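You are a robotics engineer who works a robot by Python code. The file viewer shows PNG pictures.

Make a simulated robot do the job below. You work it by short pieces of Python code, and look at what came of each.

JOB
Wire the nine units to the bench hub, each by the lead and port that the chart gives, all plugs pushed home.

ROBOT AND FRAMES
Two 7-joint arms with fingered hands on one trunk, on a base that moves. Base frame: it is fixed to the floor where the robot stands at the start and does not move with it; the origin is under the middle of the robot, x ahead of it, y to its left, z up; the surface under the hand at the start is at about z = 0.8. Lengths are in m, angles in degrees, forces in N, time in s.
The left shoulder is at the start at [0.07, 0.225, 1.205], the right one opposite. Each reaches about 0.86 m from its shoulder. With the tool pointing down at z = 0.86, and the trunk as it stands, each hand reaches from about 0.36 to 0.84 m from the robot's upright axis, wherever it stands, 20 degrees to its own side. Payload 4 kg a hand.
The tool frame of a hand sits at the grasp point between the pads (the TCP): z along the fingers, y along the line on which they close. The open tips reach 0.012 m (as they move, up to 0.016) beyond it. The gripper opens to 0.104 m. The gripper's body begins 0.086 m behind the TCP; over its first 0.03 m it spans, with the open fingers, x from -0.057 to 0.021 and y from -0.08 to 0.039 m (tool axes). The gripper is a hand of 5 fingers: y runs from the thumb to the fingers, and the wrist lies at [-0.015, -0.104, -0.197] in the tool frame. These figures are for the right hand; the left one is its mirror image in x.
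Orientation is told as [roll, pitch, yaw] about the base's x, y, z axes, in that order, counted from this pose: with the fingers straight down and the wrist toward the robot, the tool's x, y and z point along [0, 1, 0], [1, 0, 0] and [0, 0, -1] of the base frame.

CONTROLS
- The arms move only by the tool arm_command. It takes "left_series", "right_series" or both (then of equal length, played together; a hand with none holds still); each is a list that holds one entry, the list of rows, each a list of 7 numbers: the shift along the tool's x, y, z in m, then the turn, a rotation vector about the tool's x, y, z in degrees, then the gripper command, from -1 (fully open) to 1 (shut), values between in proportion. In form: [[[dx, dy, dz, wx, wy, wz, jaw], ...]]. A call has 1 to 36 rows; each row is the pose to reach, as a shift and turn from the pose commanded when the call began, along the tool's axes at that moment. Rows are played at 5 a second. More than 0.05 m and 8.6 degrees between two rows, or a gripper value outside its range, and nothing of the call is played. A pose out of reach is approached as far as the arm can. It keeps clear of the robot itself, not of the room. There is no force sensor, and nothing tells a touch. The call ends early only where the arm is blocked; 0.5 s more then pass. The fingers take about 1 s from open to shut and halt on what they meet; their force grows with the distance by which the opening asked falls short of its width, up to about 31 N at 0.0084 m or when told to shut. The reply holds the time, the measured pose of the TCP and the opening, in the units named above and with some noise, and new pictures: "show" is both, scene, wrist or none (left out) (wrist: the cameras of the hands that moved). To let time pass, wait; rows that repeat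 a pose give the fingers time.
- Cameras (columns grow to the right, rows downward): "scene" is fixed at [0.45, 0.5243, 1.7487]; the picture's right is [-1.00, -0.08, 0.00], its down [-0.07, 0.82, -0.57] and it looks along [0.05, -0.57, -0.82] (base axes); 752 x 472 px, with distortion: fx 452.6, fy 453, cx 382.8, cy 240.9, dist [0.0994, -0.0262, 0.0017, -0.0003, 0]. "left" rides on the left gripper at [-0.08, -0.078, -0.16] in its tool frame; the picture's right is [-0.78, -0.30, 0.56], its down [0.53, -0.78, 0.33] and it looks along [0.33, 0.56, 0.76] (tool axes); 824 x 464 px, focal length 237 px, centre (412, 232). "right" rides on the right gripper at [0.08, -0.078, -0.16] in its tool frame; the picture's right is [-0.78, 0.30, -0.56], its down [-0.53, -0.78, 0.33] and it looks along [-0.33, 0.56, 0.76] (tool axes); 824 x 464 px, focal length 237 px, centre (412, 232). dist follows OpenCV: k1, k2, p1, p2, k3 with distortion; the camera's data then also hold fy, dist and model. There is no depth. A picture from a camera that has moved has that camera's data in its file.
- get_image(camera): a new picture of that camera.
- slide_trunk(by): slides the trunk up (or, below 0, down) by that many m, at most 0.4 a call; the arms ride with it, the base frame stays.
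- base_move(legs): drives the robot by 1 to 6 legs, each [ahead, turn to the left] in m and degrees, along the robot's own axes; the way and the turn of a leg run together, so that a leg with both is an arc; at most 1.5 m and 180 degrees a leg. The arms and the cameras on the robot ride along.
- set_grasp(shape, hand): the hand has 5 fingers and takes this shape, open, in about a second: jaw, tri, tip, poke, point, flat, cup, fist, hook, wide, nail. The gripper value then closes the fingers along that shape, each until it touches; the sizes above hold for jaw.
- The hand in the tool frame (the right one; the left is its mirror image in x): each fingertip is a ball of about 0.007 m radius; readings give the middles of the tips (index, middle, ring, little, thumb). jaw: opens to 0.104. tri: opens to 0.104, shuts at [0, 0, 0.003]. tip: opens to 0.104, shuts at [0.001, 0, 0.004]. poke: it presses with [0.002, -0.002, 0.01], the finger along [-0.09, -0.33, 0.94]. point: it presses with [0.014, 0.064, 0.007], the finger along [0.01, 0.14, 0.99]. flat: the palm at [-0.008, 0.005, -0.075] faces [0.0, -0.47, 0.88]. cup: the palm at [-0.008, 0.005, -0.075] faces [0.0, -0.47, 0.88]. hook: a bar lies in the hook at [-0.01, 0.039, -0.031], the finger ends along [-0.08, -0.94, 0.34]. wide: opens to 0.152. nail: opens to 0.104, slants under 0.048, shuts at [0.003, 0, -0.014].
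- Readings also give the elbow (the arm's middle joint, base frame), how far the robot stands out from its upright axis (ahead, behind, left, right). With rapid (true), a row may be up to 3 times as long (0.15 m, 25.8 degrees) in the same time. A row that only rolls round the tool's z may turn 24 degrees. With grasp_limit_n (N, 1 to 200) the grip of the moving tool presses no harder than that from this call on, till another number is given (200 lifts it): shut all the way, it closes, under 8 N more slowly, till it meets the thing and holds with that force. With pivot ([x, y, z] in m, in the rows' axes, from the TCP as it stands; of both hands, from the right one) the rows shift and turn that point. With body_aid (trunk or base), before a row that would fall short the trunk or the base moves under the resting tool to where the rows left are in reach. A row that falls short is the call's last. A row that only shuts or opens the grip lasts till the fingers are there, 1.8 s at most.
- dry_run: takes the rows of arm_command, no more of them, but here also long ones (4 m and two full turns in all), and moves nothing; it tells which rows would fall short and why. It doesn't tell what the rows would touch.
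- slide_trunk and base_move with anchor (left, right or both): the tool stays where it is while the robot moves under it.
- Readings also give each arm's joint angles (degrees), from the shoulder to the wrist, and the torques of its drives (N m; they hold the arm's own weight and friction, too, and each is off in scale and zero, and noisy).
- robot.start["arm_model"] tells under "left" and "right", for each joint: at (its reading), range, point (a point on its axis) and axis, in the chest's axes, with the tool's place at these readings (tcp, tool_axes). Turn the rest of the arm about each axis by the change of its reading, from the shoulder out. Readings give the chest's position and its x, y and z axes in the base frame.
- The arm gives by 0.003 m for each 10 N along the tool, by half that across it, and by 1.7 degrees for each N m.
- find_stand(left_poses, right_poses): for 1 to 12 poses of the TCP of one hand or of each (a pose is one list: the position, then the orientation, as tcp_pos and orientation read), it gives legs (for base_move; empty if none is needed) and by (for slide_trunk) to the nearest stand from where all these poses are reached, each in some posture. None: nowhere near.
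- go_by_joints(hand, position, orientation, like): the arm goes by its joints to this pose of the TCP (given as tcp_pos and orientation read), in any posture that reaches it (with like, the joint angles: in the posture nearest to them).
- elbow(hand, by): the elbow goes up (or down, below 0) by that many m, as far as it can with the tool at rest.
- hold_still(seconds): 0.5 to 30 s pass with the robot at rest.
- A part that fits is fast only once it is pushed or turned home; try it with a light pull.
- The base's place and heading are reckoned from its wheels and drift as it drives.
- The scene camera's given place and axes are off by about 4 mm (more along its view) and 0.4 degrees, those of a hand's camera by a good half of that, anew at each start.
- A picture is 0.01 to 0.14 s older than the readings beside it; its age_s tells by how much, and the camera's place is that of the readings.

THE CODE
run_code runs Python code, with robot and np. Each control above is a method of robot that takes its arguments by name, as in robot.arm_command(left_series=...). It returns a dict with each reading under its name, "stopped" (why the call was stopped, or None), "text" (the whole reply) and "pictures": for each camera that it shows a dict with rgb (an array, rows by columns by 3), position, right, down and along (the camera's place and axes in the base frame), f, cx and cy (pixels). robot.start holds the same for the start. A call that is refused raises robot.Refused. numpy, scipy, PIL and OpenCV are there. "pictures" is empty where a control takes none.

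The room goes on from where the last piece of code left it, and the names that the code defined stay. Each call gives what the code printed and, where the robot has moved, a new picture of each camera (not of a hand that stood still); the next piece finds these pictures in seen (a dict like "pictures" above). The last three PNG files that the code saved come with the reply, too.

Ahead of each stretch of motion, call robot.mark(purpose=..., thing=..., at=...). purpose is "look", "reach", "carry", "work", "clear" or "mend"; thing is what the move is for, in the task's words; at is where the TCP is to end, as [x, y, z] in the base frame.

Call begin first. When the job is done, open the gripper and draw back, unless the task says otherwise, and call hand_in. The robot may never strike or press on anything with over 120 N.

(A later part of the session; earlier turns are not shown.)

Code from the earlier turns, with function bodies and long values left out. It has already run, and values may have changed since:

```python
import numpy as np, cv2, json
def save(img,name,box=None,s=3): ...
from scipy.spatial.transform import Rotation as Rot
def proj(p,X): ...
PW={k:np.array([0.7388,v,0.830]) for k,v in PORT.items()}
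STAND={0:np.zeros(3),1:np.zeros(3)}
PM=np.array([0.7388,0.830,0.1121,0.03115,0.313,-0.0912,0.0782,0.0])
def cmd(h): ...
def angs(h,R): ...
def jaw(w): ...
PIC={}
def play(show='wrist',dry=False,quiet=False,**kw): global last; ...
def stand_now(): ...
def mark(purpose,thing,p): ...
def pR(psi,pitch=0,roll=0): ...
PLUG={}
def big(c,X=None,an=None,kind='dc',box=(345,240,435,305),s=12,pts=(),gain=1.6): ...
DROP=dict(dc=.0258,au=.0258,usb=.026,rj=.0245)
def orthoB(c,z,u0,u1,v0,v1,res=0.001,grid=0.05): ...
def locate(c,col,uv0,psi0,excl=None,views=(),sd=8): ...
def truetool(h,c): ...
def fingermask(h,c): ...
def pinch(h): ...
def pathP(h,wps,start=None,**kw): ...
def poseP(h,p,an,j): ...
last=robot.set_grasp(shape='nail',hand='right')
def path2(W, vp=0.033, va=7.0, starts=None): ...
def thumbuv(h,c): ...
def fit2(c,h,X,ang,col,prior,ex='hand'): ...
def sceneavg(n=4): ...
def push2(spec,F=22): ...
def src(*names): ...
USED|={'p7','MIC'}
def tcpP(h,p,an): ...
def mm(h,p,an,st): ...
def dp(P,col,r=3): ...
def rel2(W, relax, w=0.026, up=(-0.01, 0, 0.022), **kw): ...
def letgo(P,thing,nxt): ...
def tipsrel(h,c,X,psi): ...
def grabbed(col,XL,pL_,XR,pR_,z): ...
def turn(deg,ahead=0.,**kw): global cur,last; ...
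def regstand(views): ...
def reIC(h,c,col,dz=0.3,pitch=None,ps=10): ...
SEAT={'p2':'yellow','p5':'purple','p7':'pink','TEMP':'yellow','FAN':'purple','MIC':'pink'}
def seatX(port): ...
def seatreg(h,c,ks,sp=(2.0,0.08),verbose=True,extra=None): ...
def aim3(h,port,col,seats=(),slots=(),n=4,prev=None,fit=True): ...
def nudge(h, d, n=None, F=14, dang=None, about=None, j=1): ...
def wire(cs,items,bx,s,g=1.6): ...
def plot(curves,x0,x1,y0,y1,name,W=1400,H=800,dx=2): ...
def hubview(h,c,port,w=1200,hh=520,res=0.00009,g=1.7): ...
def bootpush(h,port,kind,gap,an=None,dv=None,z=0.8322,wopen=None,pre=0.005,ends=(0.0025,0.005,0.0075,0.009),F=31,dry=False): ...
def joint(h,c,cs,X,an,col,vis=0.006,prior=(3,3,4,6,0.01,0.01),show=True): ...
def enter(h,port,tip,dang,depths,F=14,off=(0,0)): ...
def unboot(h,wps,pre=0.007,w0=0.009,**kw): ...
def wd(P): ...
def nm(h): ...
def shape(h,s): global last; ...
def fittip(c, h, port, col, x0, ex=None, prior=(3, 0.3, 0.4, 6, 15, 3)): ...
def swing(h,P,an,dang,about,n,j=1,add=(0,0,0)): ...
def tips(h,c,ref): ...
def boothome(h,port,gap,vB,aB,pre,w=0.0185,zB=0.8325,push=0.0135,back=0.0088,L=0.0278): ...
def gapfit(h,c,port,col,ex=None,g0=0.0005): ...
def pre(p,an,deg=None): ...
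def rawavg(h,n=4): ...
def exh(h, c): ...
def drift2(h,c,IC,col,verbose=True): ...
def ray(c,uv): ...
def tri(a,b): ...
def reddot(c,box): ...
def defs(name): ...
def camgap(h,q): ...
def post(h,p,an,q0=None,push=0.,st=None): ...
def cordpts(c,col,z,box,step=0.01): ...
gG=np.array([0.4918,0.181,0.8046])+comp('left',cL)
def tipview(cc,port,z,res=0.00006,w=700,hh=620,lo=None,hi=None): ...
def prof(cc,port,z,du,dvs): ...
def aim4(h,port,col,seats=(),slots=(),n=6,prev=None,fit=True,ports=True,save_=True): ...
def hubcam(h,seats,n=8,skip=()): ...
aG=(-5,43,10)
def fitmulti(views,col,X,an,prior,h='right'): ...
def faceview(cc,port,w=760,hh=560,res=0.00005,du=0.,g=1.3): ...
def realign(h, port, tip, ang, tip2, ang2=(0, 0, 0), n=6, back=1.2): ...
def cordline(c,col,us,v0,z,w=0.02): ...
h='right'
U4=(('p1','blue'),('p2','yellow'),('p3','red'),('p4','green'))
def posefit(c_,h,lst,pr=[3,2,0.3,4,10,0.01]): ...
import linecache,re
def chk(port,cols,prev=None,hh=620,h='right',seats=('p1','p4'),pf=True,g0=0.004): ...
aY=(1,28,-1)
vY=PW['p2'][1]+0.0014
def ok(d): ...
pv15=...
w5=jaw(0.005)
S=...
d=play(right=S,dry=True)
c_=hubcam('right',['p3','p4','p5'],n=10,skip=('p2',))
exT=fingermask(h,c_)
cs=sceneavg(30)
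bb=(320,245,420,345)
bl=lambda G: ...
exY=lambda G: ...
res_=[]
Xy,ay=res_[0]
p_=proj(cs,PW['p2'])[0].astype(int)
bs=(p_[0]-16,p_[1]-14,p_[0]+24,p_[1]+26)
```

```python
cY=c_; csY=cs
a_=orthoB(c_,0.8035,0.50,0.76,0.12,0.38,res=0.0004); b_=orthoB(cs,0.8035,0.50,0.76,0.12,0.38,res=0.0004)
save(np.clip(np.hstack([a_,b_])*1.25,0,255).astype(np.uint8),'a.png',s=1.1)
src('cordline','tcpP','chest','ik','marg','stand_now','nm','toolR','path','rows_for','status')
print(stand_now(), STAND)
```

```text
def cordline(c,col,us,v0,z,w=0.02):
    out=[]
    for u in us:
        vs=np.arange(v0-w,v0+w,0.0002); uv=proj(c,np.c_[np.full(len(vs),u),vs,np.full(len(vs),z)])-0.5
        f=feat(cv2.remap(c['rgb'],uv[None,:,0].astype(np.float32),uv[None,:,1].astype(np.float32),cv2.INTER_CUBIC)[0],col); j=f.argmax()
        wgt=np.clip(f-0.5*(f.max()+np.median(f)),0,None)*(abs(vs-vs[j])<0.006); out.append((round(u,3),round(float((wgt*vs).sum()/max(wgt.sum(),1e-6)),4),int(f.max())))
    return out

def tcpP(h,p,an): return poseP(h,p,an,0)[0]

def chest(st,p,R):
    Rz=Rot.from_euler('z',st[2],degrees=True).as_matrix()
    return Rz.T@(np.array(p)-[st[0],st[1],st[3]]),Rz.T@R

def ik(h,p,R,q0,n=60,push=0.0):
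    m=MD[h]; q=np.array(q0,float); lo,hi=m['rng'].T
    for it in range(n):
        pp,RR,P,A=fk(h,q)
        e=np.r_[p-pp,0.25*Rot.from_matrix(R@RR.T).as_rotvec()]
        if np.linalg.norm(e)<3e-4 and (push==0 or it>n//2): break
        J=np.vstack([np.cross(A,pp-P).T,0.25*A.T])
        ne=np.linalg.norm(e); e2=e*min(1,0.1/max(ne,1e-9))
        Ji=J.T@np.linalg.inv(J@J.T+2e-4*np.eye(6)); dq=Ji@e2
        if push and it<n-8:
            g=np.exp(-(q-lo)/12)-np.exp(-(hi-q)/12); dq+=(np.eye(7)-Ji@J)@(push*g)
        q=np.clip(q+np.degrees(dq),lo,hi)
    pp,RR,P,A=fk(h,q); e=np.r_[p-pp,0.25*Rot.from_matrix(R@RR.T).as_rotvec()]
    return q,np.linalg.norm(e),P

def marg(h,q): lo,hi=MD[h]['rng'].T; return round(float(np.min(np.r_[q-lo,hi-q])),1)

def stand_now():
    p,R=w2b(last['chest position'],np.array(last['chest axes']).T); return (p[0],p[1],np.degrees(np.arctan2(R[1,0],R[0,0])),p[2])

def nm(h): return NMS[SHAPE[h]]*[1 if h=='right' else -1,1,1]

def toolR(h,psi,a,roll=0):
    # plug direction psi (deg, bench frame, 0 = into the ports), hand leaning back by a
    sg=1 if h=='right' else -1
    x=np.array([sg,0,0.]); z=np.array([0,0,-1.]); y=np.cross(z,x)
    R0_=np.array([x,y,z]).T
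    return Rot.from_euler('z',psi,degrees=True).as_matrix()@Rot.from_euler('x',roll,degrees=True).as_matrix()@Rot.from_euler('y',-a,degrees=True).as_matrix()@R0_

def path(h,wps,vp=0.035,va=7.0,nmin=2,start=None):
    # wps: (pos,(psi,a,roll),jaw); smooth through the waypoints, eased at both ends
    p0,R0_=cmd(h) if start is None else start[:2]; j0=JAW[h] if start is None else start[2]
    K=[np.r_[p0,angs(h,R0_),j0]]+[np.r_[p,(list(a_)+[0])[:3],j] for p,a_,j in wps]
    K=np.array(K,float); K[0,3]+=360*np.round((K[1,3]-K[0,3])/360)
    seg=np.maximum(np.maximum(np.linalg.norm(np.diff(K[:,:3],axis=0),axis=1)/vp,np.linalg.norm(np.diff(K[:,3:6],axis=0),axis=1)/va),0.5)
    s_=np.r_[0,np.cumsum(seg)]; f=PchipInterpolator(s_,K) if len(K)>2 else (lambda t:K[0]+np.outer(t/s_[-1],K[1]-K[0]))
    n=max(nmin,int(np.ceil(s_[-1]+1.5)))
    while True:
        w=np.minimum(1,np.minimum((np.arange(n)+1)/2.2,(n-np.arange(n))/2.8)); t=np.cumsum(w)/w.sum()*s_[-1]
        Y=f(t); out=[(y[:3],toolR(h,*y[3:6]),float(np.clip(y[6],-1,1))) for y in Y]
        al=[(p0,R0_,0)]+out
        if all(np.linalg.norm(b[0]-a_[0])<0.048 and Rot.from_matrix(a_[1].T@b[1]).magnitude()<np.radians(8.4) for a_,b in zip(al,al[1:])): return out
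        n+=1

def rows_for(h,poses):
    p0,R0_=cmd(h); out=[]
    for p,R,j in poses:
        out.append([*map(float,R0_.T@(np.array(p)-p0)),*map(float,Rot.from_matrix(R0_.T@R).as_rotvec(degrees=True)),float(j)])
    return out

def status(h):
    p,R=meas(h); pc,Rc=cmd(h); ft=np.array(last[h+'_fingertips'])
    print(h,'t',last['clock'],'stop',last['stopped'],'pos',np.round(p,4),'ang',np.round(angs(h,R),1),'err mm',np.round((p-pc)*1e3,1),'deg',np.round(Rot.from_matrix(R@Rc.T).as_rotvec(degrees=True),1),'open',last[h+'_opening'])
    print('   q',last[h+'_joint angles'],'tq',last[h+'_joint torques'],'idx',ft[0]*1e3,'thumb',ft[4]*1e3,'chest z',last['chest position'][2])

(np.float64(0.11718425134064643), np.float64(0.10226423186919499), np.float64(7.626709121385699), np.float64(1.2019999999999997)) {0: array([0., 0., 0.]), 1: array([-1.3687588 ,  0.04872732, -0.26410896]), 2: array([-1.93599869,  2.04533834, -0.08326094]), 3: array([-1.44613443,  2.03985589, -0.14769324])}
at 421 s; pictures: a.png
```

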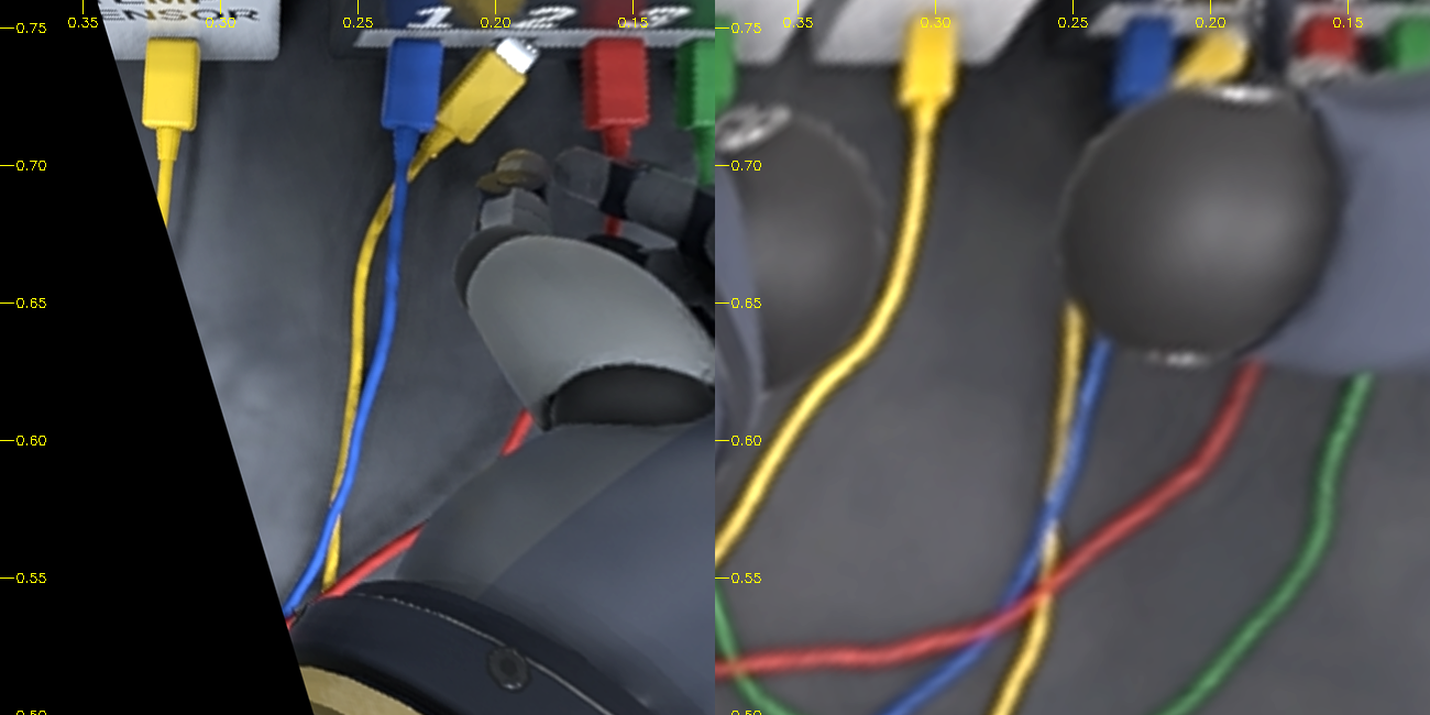

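```python
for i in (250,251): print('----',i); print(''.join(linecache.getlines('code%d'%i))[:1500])
print(gG,aG)
st=stand_now(); B0=np.array(st[:2]); Rt_=Rot.from_euler('z',19.6,degrees=True).as_matrix()[:2,:2]
def preturn(p,an,d=19.6):
    R_=Rot.from_euler('z',d,degrees=True).as_matrix()[:2,:2]; q=B0+R_@(np.array(p[:2])-B0); return np.r_[q,p[2]],(an[0]+d,an[1],an[2])
stN=(st[0],st[1],st[2]-19.6,st[3])
qL=last['left_joint angles']
for p,an in(((0.665,0.250,0.806),(-5,20,0)),((0.60,0.31,0.806),(-35,20,0)),((0.645,0.283,0.806),(-40,28,0)),((0.69,0.203,0.832),(0,28,0)),((0.712,0.203,0.832),(4,28,0))):
    print(p,an,post('left',p,an,q0=qL,st=stN),post('left',p,an,q0=qL,st=stN,push=0.3))
print(preturn((0.655,0.255,0.86),(-5,20,0)),preturn((0.422,-0.35,0.87),(-90,28,0)))
```

```text
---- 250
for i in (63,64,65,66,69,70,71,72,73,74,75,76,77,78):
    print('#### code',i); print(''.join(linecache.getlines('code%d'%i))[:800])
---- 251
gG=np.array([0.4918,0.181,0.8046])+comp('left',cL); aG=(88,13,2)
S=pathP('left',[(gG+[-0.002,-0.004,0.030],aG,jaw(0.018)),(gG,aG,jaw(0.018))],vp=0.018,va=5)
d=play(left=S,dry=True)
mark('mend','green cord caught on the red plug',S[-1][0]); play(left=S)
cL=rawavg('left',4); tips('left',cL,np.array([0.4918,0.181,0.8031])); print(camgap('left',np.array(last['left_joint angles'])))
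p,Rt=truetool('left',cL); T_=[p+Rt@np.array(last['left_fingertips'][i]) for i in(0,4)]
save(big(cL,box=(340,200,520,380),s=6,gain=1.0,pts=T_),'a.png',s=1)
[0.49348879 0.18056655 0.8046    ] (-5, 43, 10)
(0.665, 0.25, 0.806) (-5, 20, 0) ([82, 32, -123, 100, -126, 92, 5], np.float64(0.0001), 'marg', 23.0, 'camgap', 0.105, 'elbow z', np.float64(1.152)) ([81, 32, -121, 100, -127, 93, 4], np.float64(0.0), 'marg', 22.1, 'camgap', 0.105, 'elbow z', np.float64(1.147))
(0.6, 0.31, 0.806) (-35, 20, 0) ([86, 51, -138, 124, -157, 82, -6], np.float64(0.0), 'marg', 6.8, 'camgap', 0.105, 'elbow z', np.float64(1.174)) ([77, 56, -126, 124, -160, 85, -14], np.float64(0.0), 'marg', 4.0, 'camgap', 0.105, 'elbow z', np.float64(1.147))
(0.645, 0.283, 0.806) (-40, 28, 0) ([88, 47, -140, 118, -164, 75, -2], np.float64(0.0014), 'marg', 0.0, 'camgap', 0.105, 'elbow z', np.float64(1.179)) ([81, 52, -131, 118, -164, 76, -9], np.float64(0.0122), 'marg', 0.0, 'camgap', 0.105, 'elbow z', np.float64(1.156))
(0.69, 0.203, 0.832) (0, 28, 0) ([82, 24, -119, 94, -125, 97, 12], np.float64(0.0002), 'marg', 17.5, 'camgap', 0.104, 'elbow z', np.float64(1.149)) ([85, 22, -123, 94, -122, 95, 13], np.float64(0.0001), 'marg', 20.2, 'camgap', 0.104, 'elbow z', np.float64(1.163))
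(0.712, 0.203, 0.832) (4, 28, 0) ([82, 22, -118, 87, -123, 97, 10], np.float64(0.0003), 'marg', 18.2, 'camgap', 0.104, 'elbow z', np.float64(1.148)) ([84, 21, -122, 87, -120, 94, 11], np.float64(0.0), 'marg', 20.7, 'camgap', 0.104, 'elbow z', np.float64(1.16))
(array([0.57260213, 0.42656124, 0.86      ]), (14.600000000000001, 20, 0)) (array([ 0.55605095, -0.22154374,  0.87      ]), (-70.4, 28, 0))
at 421 s; pictures: none, as the robot has not moved
```

```python
pL,aL=preturn((0.660,0.255,0.865),(-5,14,2)); pRr,aR=preturn((0.425,-0.345,0.875),(-88,26,0.5))
W={'right':[((0.672,0.185,0.876),(0,27,0),jaw(0.012)),((0.63,0.07,0.895),(-16,26,0),jaw(0.02)),((0.585,-0.10,0.89),(-45,26,0),jaw(0.024)),(pRr,aR,jaw(0.024))],
   'left':[((0.648,0.545,0.880),(6,25,2),jaw(0.018)),((0.625,0.51,0.882),(8,22,2),jaw(0.016)),((0.595,0.46,0.875),(12,17,2),jaw(0.014)),(pL,aL,jaw(0.013))]}
P=path2(W); print(len(P['left']),wd(P).min()); d=play(**P,dry=True)
```

```text
16 0.133
16 rows: every row is in reach
left fingertips at the last pose, as now bent (base frame): [[0.684, 0.239, 0.864], [0.664, 0.219, 0.894], [0.646, 0.217, 0.898], [0.634, 0.215, 0.902], [0.682, 0.204, 0.865]]
right fingertips at the last pose, as now bent (base frame): [[0.453, -0.383, 0.875], [0.463, -0.35, 0.917], [0.465, -0.333, 0.917], [0.465, -0.319, 0.918], [0.47, -0.38, 0.875]]
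at 421 s; pictures: scene
```

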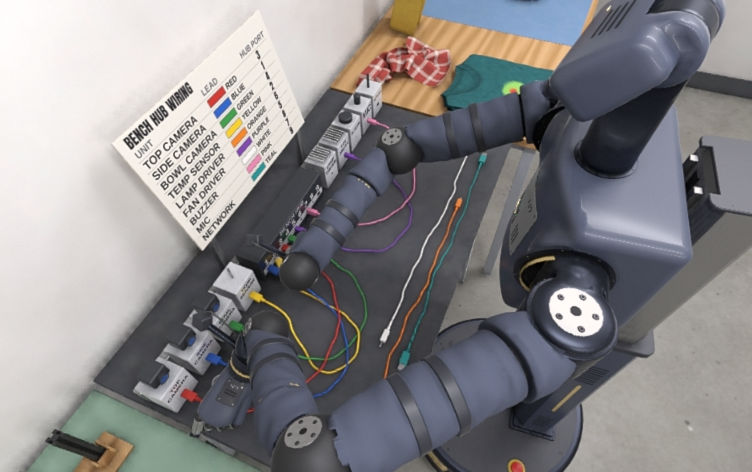

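```python
mark('mend','yellow lead, its cord by hub port 2',(0.66,0.255,0.865))
play(**P,quiet=True,show='none'); print([l for l in last['text'].split('\n') if 'reach' in l]); turn(-19.6)
cl=rawavg('left',8); cr=rawavg('right',8); cs=sceneavg(20)
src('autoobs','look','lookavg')
```

```text
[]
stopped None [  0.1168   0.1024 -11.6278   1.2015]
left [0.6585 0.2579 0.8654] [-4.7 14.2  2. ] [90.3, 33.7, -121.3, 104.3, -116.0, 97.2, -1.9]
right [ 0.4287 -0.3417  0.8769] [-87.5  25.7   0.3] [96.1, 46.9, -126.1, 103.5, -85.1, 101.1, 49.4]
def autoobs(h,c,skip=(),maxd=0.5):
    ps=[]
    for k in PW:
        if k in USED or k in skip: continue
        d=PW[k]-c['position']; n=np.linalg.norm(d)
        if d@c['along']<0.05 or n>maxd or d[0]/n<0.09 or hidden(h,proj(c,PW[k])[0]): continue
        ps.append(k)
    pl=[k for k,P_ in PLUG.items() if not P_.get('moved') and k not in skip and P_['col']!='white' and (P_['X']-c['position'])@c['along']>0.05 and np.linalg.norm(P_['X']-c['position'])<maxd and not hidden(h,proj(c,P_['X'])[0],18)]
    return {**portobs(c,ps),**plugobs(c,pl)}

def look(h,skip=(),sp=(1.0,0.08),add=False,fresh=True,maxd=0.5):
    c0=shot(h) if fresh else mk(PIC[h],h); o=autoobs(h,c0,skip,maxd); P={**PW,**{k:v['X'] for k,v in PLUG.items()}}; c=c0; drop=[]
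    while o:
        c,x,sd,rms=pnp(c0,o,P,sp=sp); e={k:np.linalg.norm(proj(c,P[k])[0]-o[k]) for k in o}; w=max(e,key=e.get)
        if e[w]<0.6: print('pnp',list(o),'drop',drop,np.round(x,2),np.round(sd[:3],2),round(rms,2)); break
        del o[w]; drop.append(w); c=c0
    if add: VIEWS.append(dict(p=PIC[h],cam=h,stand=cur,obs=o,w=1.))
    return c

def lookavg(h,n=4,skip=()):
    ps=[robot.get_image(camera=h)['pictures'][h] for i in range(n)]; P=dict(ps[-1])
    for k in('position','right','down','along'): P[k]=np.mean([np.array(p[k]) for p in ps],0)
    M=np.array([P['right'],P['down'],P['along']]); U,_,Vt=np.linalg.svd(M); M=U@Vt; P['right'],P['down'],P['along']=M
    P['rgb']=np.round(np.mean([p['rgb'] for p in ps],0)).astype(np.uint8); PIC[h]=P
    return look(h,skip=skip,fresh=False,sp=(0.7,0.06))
at 427 s; pictures: scene, right, left
```

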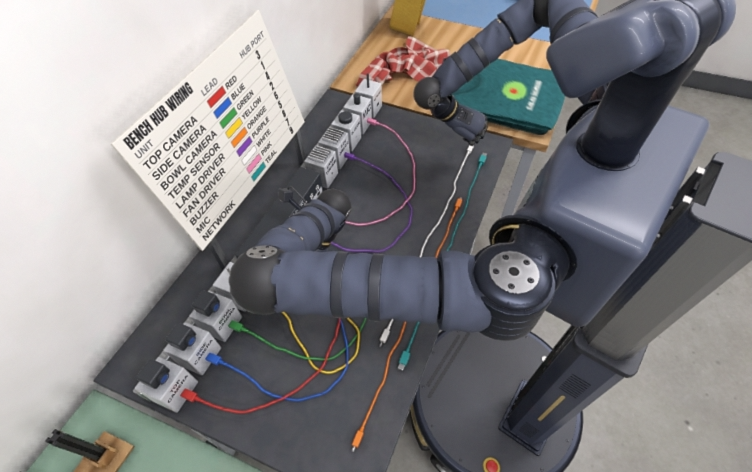

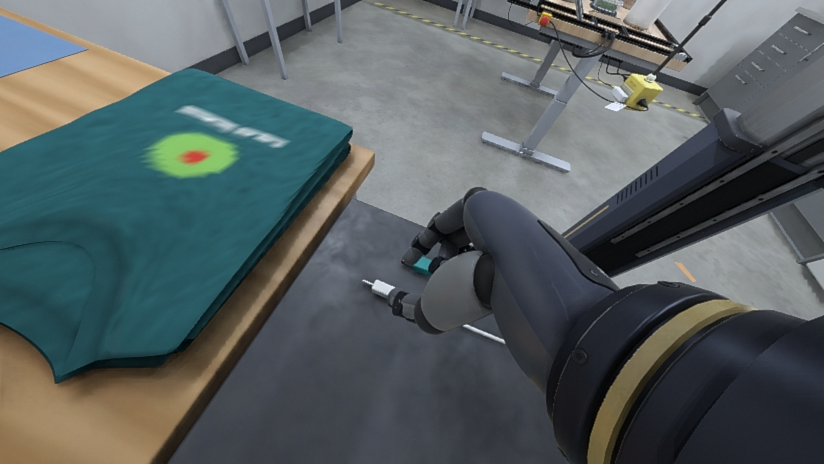

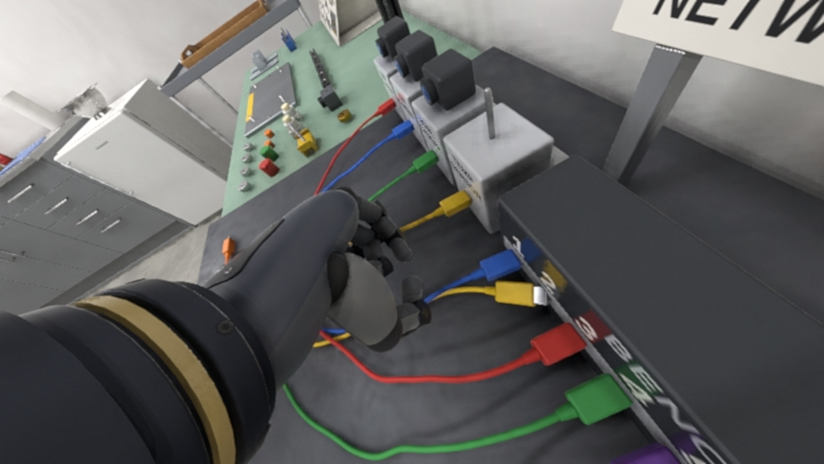

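```python
h='left'; c0=cl; cl2=seatreg(h,cl,['p1','p3','p4','TEMP','BOWL'],sp=(3,0.1)); print('true-cmd',np.round((truetool(h,cl2)[0]-cmd(h)[0])*1e3,1))
for pt,col in(('p1','blue'),('p3','red'),('p4','green'),('TEMP','yellow')): gapfit(h,cl2,pt,col,None)
for z in(0.8035,0.812,0.82):
    print(z,'Y right',cordline(cY,'yellow',[0.645,0.655,0.665,0.675,0.685],0.245,z,0.02)); print('   Y left',cordline(cl2,'yellow',[0.665,0.675,0.685,0.695],0.245,z,0.02))
    print(z,'B right',cordline(cY,'blue',[0.645,0.655,0.665,0.675,0.685],0.235,z,0.02)); print('   B left',cordline(cl2,'blue',[0.665,0.675,0.685,0.695],0.245,z,0.03))
save(np.hstack([orthoB(cl2,0.8035,0.56,0.76,0.15,0.35,res=0.0003),orthoB(cY,0.8035,0.56,0.76,0.15,0.35,res=0.0003)]),'a.png',s=1)
```

```text
p1 [-1.4  3.7  0. ] -6.2 0.061
   p3 [-0.9  1.9  0. ] -0.6 0.056
   p4 [-0.8  1.6  0. ] -0.6 0.054
   TEMP [-1.2  3.2  0. ] -3.5 0.056
   BOWL [-1.   1.3  0. ] 1.6 0.053
seatreg shift [ 1.2 -2.4 -1.8] [ 0.14 -0.05  0.01] sd [0.4 0.4 0.3] rms 0.65
true-cmd [ 0.6 -1.7 -2.4]
   p1 gap 0.7 v 1.2 yaw -6.2 0.054
   p3 gap 0.28 v -0.1 yaw -0.7 0.054
   p4 gap 0.3 v -0.0 yaw -0.6 0.053
   TEMP gap 0.42 v 0.2 yaw -3.6 0.055
0.8035 Y right [(0.645, 0.2497, 101), (0.655, 0.2491, 104), (0.665, 0.2474, 97), (0.675, 0.2443, 82), (0.685, 0.2399, 59)]
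   Y left [(0.665, 0.2461, 39), (0.675, 0.2453, 85), (0.685, 0.2425, 102), (0.695, 0.2377, 107)]
0.8035 B right [(0.645, 0.2385, 90), (0.655, 0.2376, 73), (0.665, 0.2371, 70), (0.675, 0.2361, 68), (0.685, 0.2348, 61)]
   B left [(0.665, 0.2505, 58), (0.675, 0.2506, 54), (0.685, 0.2497, 64), (0.695, 0.249, 75)]
0.812 Y right [(0.645, 0.2509, 101), (0.655, 0.2504, 105), (0.665, 0.2489, 99), (0.675, 0.2458, 80), (0.685, 0.2414, 59)]
   Y left [(0.665, 0.243, 33), (0.675, 0.2424, 83), (0.685, 0.2397, 102), (0.695, 0.2349, 107)]
0.812 B right [(0.645, 0.2402, 93), (0.655, 0.2393, 74), (0.665, 0.2388, 73), (0.675, 0.2378, 69), (0.685, 0.2365, 61)]
   B left [(0.665, 0.2472, 58), (0.675, 0.2474, 53), (0.685, 0.2465, 65), (0.695, 0.2458, 75)]
0.82 Y right [(0.645, 0.2519, 101), (0.655, 0.2516, 106), (0.665, 0.2502, 104), (0.675, 0.2473, 79), (0.685, 0.2429, 60)]
   Y left [(0.665, 0.24, 26), (0.675, 0.2397, 82), (0.685, 0.237, 102), (0.695, 0.2322, 107)]
0.82 B right [(0.645, 0.2418, 92), (0.655, 0.2409, 77), (0.665, 0.2403, 77), (0.675, 0.2393, 68), (0.685, 0.2381, 61)]
   B left [(0.665, 0.244, 59), (0.675, 0.2444, 51), (0.685, 0.2435, 64), (0.695, 0.2427, 75)]
at 427 s; pictures: a.png
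```

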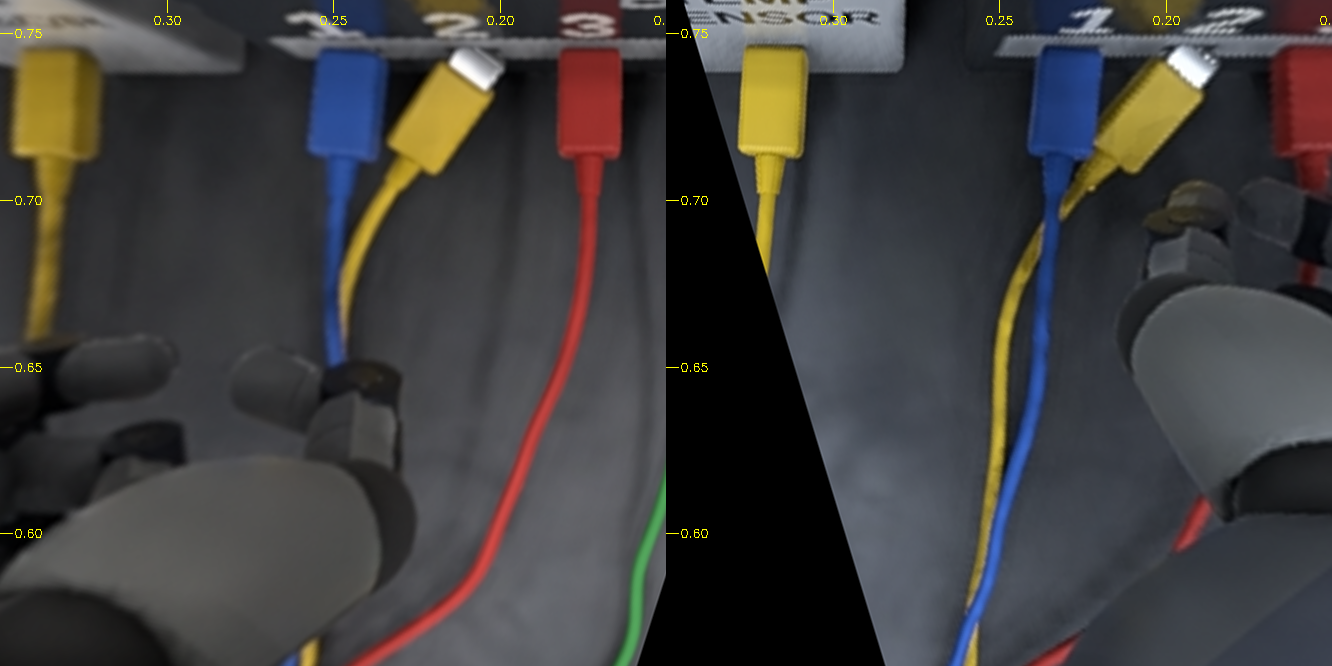

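```python
obs={}
for k in('p3','p4','BOWL','SIDE','TEMP'):
    X_,an_,sd,rms=fit2(cl,'left',seatX(k),(0,0,0),SEAT[k],[4,4,0.01,4,0.01,0.01],ex=None); obs['s'+k]=proj(cl,[X_])[0]
    PLUG['s'+k]={'X':seatX(k)+[0,-np.radians(an_[0])*0.018,0],'moved':True,'col':SEAT[k]}; print(k,np.round((X_-seatX(k))*1e3,1),np.round(an_,1))
regstand([('left',PIC['left'],obs)])
for k in list(obs): PLUG.pop(k)
print(pinch('left'),np.round(angs('left',cmd('left')[1]),1))
aG=(-6,14,2); gG=np.array([0.660,0.2482,0.8048]); w=jaw(0.012)
S=pathP('left',[((0.660,0.268,0.835),aG,w),((0.660,0.266,0.8165),aG,w),((0.660,0.255,0.8125),aG,w),((0.660,0.2485,0.8115),aG,w)],vp=0.012,va=5); d=play(left=S,dry=True)
```

```text
p3 [-0.9  1.9  0. ] [-0.6 -0.   0. ]
p4 [-0.8  1.6  0. ] [-0.6  0.   0. ]
BOWL [-1.   1.3  0. ] [ 1.7 -0.  -0. ]
SIDE [-0.4  3.5  0. ] [-0.5 -0.   0. ]
TEMP [-1.2  3.2  0. ] [-3.6 -0.  -0. ]
left [ 0.23  0.3   0.5  -0.01 -0.    0.  ] {'sp3': [-0.15, -0.16], 'sp4': [0.18, 0.06], 'sBOWL': [0.07, 0.29], 'sSIDE': [0.12, -0.44], 'sTEMP': [-0.27, 0.13]}
stand [-0.42  0.37 -0.14] [0.86 1.25 0.09]
[0.65949446 0.25635883 0.86543989] [-4.7 14.2  2. ]
8 rows: every row is in reach
left fingertips at the last pose, as now bent (base frame): [[0.711, 0.04, 0.811], [0.685, 0.03, 0.84], [0.668, 0.035, 0.844], [0.656, 0.039, 0.848], [0.699, 0.013, 0.812]]
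at 427 s; pictures: scene
```

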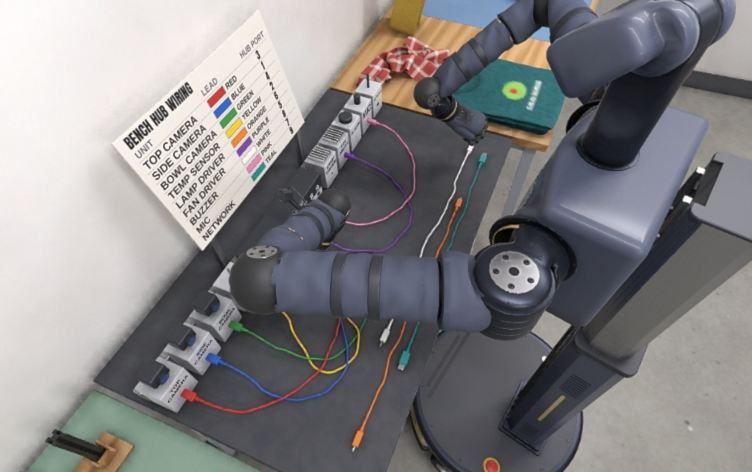

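```python
mark('mend','yellow lead, its cord',gG); play(left=S,grasp_limit_n=5); TQ0=last
cl=rawavg('left',8); cl=seatreg('left',cl,['p3','p4'],sp=(1.0,0.06),verbose=False); T_=tips('left',cl,np.array([0.660,0.2484,0.8032]))
save(np.hstack([big(cl,box=(350,200,560,400),s=4,gain=1.2,pts=T_),orthoB(cl,0.8035,0.60,0.76,0.17,0.31,res=0.0002)]),'a.png',s=1)
```

```text
left t 429.1 stop None pos [0.661  0.2494 0.7964] ang [-5.7 14.   1.9] err mm [-0.2  0.5 -0.6] deg [-0.1  0.   0.3] open 0.0123
   q [83.8, 30.2, -122.9, 98.2, -120.1, 93.0, -1.0] tq [16.18, 1.31, 7.16, 2.74, -0.21, 0.64, -0.07] idx [ -3.   12.6 -13.2] thumb [ -3.3 -14.  -14.6] chest z 1.2015
left tips [[1.2, 13.2, 5.2], [-1.5, -13.3, 5.7]] true-cmd [-0.9  0.6 -2.5] open 0.0123 force [0. 0. 0.]
at 429 s; pictures: scene, left, a.png
```

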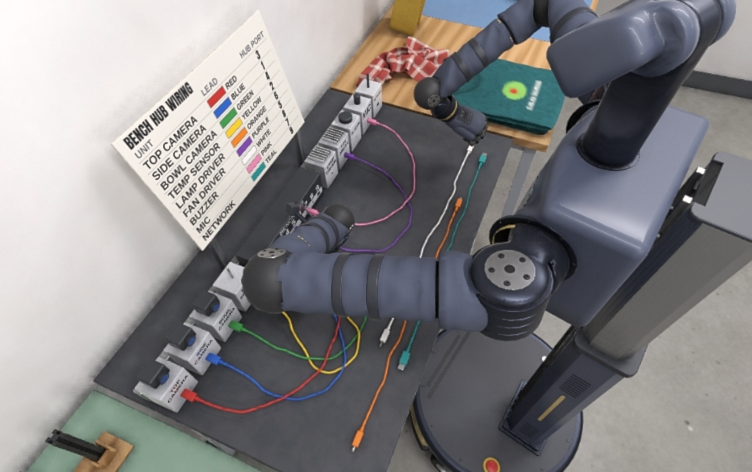

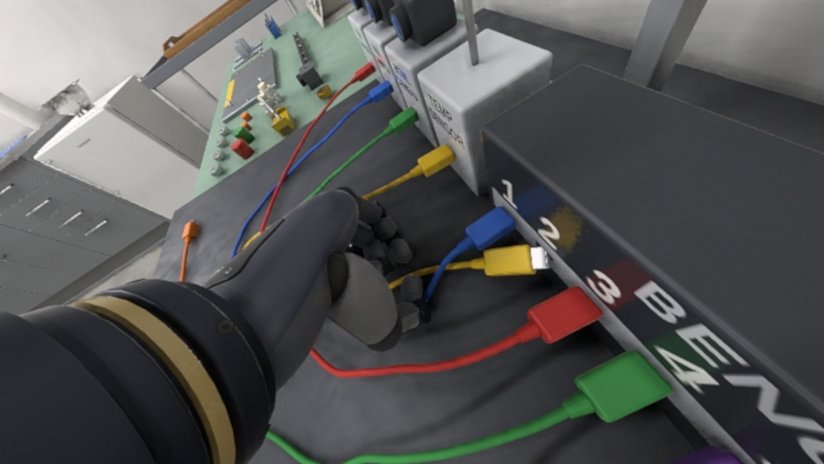

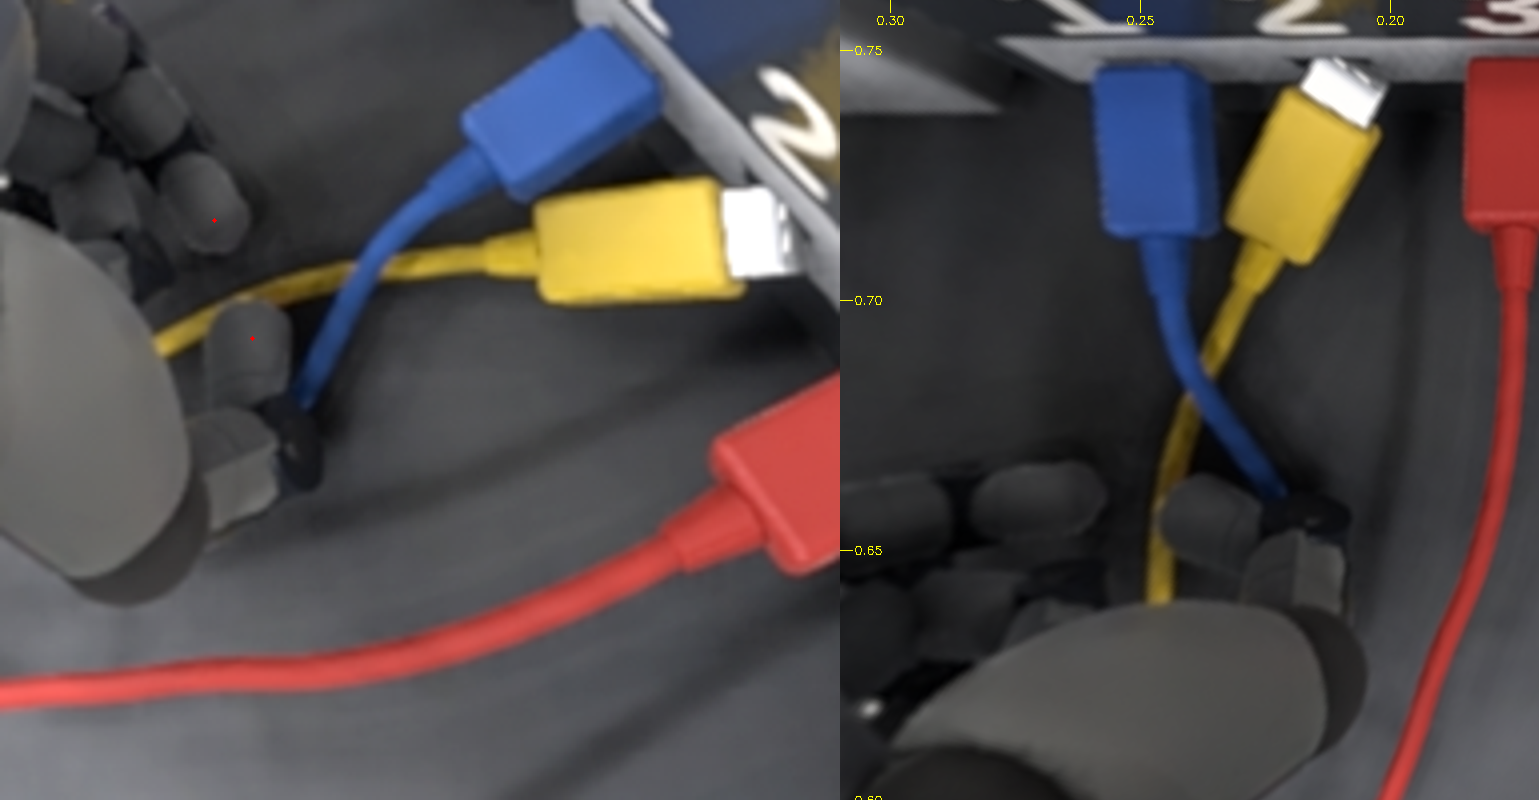

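```python
g1=np.array([0.660,0.2472,0.8056]); jc=jaw(0.0005)
S=[poseP('left',g1+[0,0.0005,0.002],aG,w),poseP('left',g1,aG,jaw(0.008)),poseP('left',g1,aG,jc),poseP('left',g1,aG,jc),poseP('left',g1+[0,0.001,0.003],aG,jc),poseP('left',g1+[0,0.005,0.0075],aG,jc),poseP('left',g1+[-0.001,0.010,0.009],aG,jc)]
d=play(left=S,dry=True)
if ok(d):
    play(left=S,grasp_limit_n=5)
    cl=rawavg('left',6); cl=seatreg('left',cl,['p3','p4'],sp=(1.0,0.06),verbose=False); T_=tips('left',cl,np.array([0.660,0.2484,0.8032]))
    save(np.hstack([big(cl,box=(350,200,560,400),s=4,gain=1.2,pts=T_),orthoB(cl,0.8035,0.60,0.76,0.17,0.31,res=0.0002)]),'a.png',s=1)
```

```text
7 rows: every row is in reach
left fingertips at the last pose, as now bent (base frame): [[0.713, 0.047, 0.814], [0.687, 0.039, 0.843], [0.67, 0.043, 0.847], [0.658, 0.048, 0.851], [0.701, 0.023, 0.815]]
left t 431.8 stop None pos [0.6595 0.257  0.7997] ang [-5.8 14.   1.9] err mm [-0.7 -0.6 -0.4] deg [-0.1  0.   0.2] open 0.0002
   q [84.4, 31.6, -123.1, 99.6, -120.4, 93.0, -1.1] tq [16.58, 2.07, 6.96, 2.08, -0.44, 0.94, -0.02] idx [ -3.9   3.9 -13.1] thumb [ -2.9  -9.2 -15.6] chest z 1.2014
left tips [[0.0, 12.3, 9.0], [-2.9, -0.7, 10.8]] true-cmd [-1.2 -0.3 -1.6] open 0.0002 force [-1.2 -1.4 -0.3]
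at 432 s; pictures: scene, left, a.png
```

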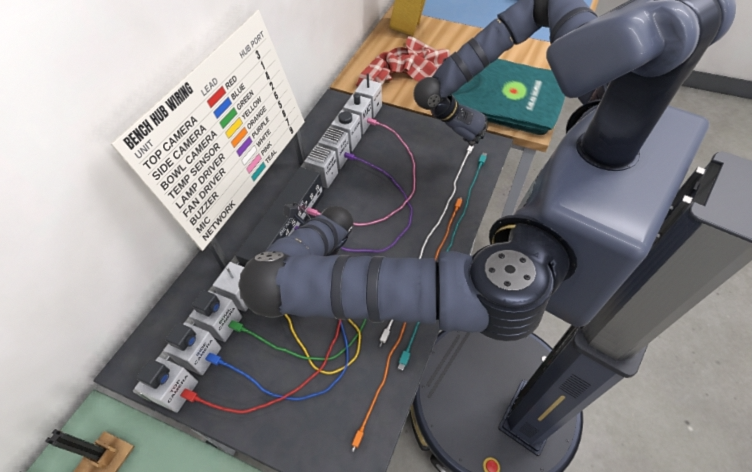

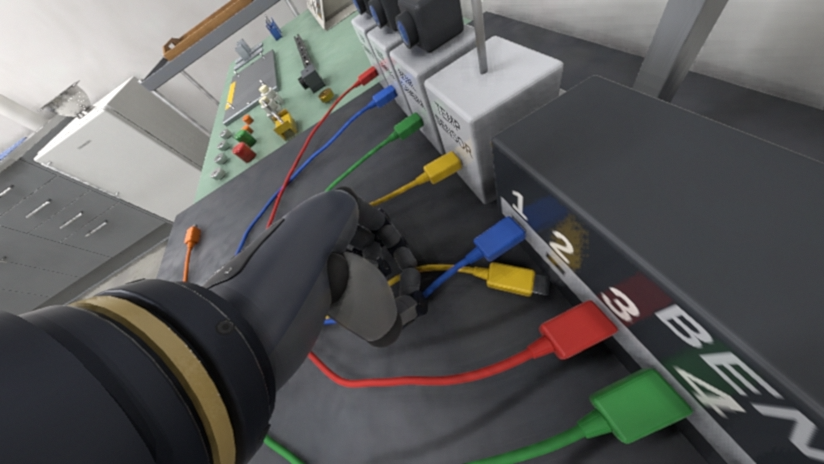

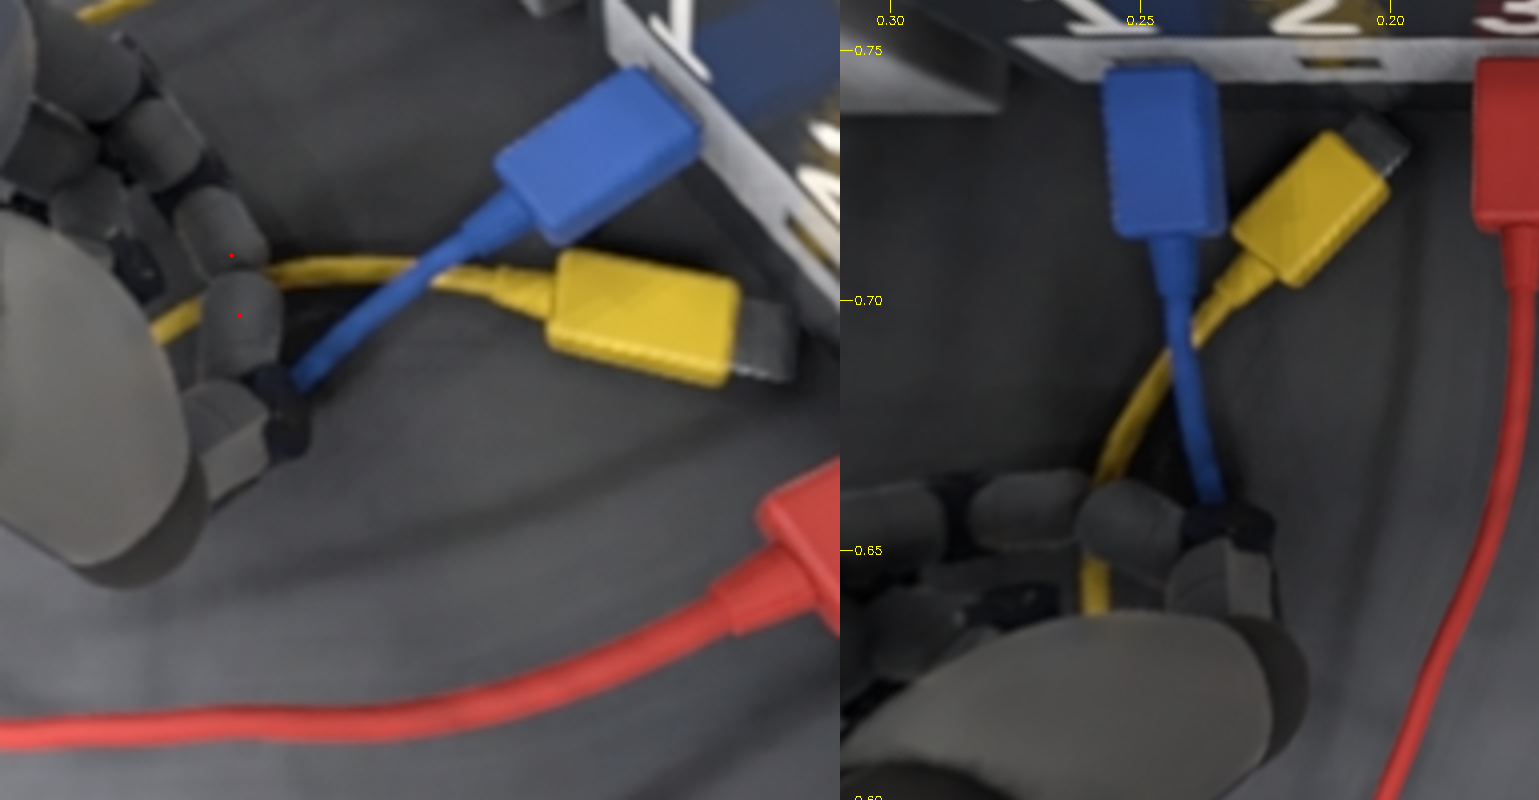

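```python
S=pathP('left',[((0.640,0.279,0.8140),(-6,14,2),jc),((0.612,0.296,0.8130),(-5,14,2),jc),((0.580,0.301,0.8110),(-4,14,2),jc)],vp=0.013,va=5)
Q=np.array([0.718,0.215])
for p,R,j in S:
    P_=(p+R@nm('left'))[:2]; d_=Q-P_; Q=P_+d_/np.linalg.norm(d_)*0.072
print(Q,np.degrees(np.arctan2(d_[1],d_[0])),len(S)); d=play(left=S,dry=True)
if ok(d):
    play(left=S,grasp_limit_n=5)
    cl=rawavg('left',6); cl=seatreg('left',cl,['p3','p4'],sp=(1.0,0.06),verbose=False); T_=tips('left',cl,np.array([0.660,0.2484,0.8032]))
    save(orthoB(cl,0.806,0.54,0.76,0.15,0.39,res=0.00025),'a.png',s=1)
```

```text
[0.64415458 0.26831682] -26.9963034890339 9
9 rows: every row is in reach
left fingertips at the last pose, as now bent (base frame): [[0.649, 0.106, 0.81], [0.625, 0.105, 0.846], [0.607, 0.11, 0.849], [0.596, 0.112, 0.851], [0.642, 0.094, 0.811]]
left t 433.9 stop None pos [0.5812 0.3008 0.7956] ang [-3.9 13.7  1.8] err mm [ 0.  -0.7 -0.9] deg [-0.2  0.3  0.1] open 0.0002
   q [83.0, 39.9, -126.6, 115.7, -125.0, 96.7, 9.8] tq [14.11, 1.47, 6.03, 3.96, -0.44, 1.09, 0.02] idx [ -3.9   3.9 -13.1] thumb [ -2.9  -9.2 -15.6] chest z 1.2015
Traceback (most recent call last):
  File "code128", line 9, in fit2
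    x,sd=gn(rs,x,n=7,eps=0.02,rob=1.0)
         ~~^^^^^^^^^^^^^^^^^^^^^^^^^^^
  File "code19", line 5, in gn
    r0=rs(x); J=np.array([(rs(x+eps*np.eye(len(x))[i])-r0)/eps for i in range(len(x))]).T
  File "code128", line 8, in <lambda>
    rs=lambda x:np.r_[res2(c,*f(x),dim,w,SGC[h],kind)/0.1,x/prior]
                      ~~~~^^^^^^^^^^^^^^^^^^^^^^^^^^^
  File "code126", line 16, in res2
    G,f=win; M=layers2(c,X,R,dim,G,sg,kind); Pn=np.array([[0.7,-1,0,0,0,0,0],[0.8,0,-1,0,0,0,0],[0,0,0,0,1,0,0],[0,0,0,0,0.7,-1.5,0],[0,0,0,0,0,0,3]])*0.3
    ^^^
TypeError: cannot unpack non-iterable NoneType object
at 434 s; pictures: scene, left
```

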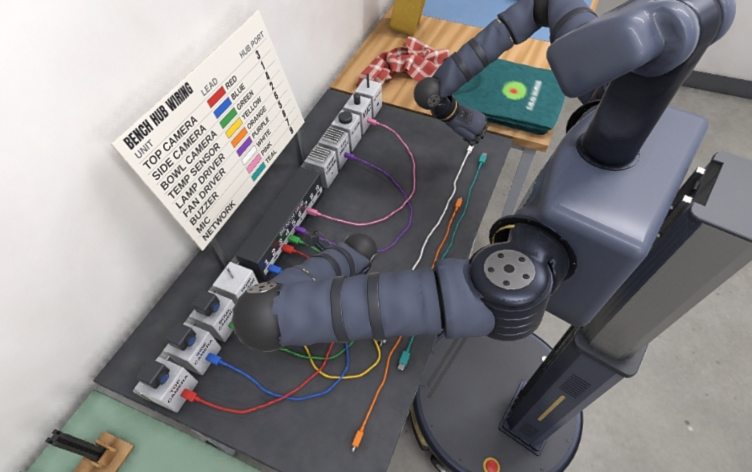

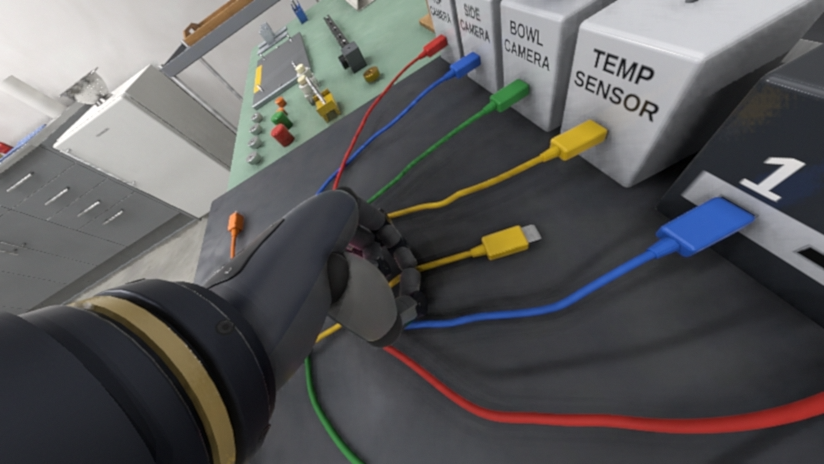

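```python
cl=rawavg('left',8)
for pt,col in(('p1','blue'),('TEMP','yellow'),('BOWL','green'),('SIDE','blue'),('TOP','red')): gapfit('left',cl,pt,col,None)
X0=np.array([0.65,0.287,PM[1]-DROP['usb']]); Xy,ay=locate(cl,'yellow',(0.650,0.287),-12)
cs=sceneavg(12)
save(np.hstack([orthoB(cl,0.806,0.54,0.76,0.19,0.39,res=0.0003),orthoB(cs,0.8035,0.36,0.76,0.12,0.52,res=0.000545)[:733]]),'a.png',s=1)
save(big(cl,Xy,ay,'usb',box=(450,200,570,290),s=8,gain=1.2),'b.png',s=1)
```

```text
p1 gap -1.71 v -0.6 yaw 1.1 0.094
   TEMP gap -2.65 v 2.1 yaw -4.2 0.071
   BOWL gap -2.15 v 1.2 yaw 1.7 0.068
   SIDE gap -3.04 v 4.4 yaw -1.4 0.062
   TOP gap -2.93 v 3.6 yaw 4.7 0.062
yellow [0.6525 0.2848 0.8051] -12.0 [0.03 0.03 0.19] 0.046
at 434 s; pictures: a.png, b.png
```

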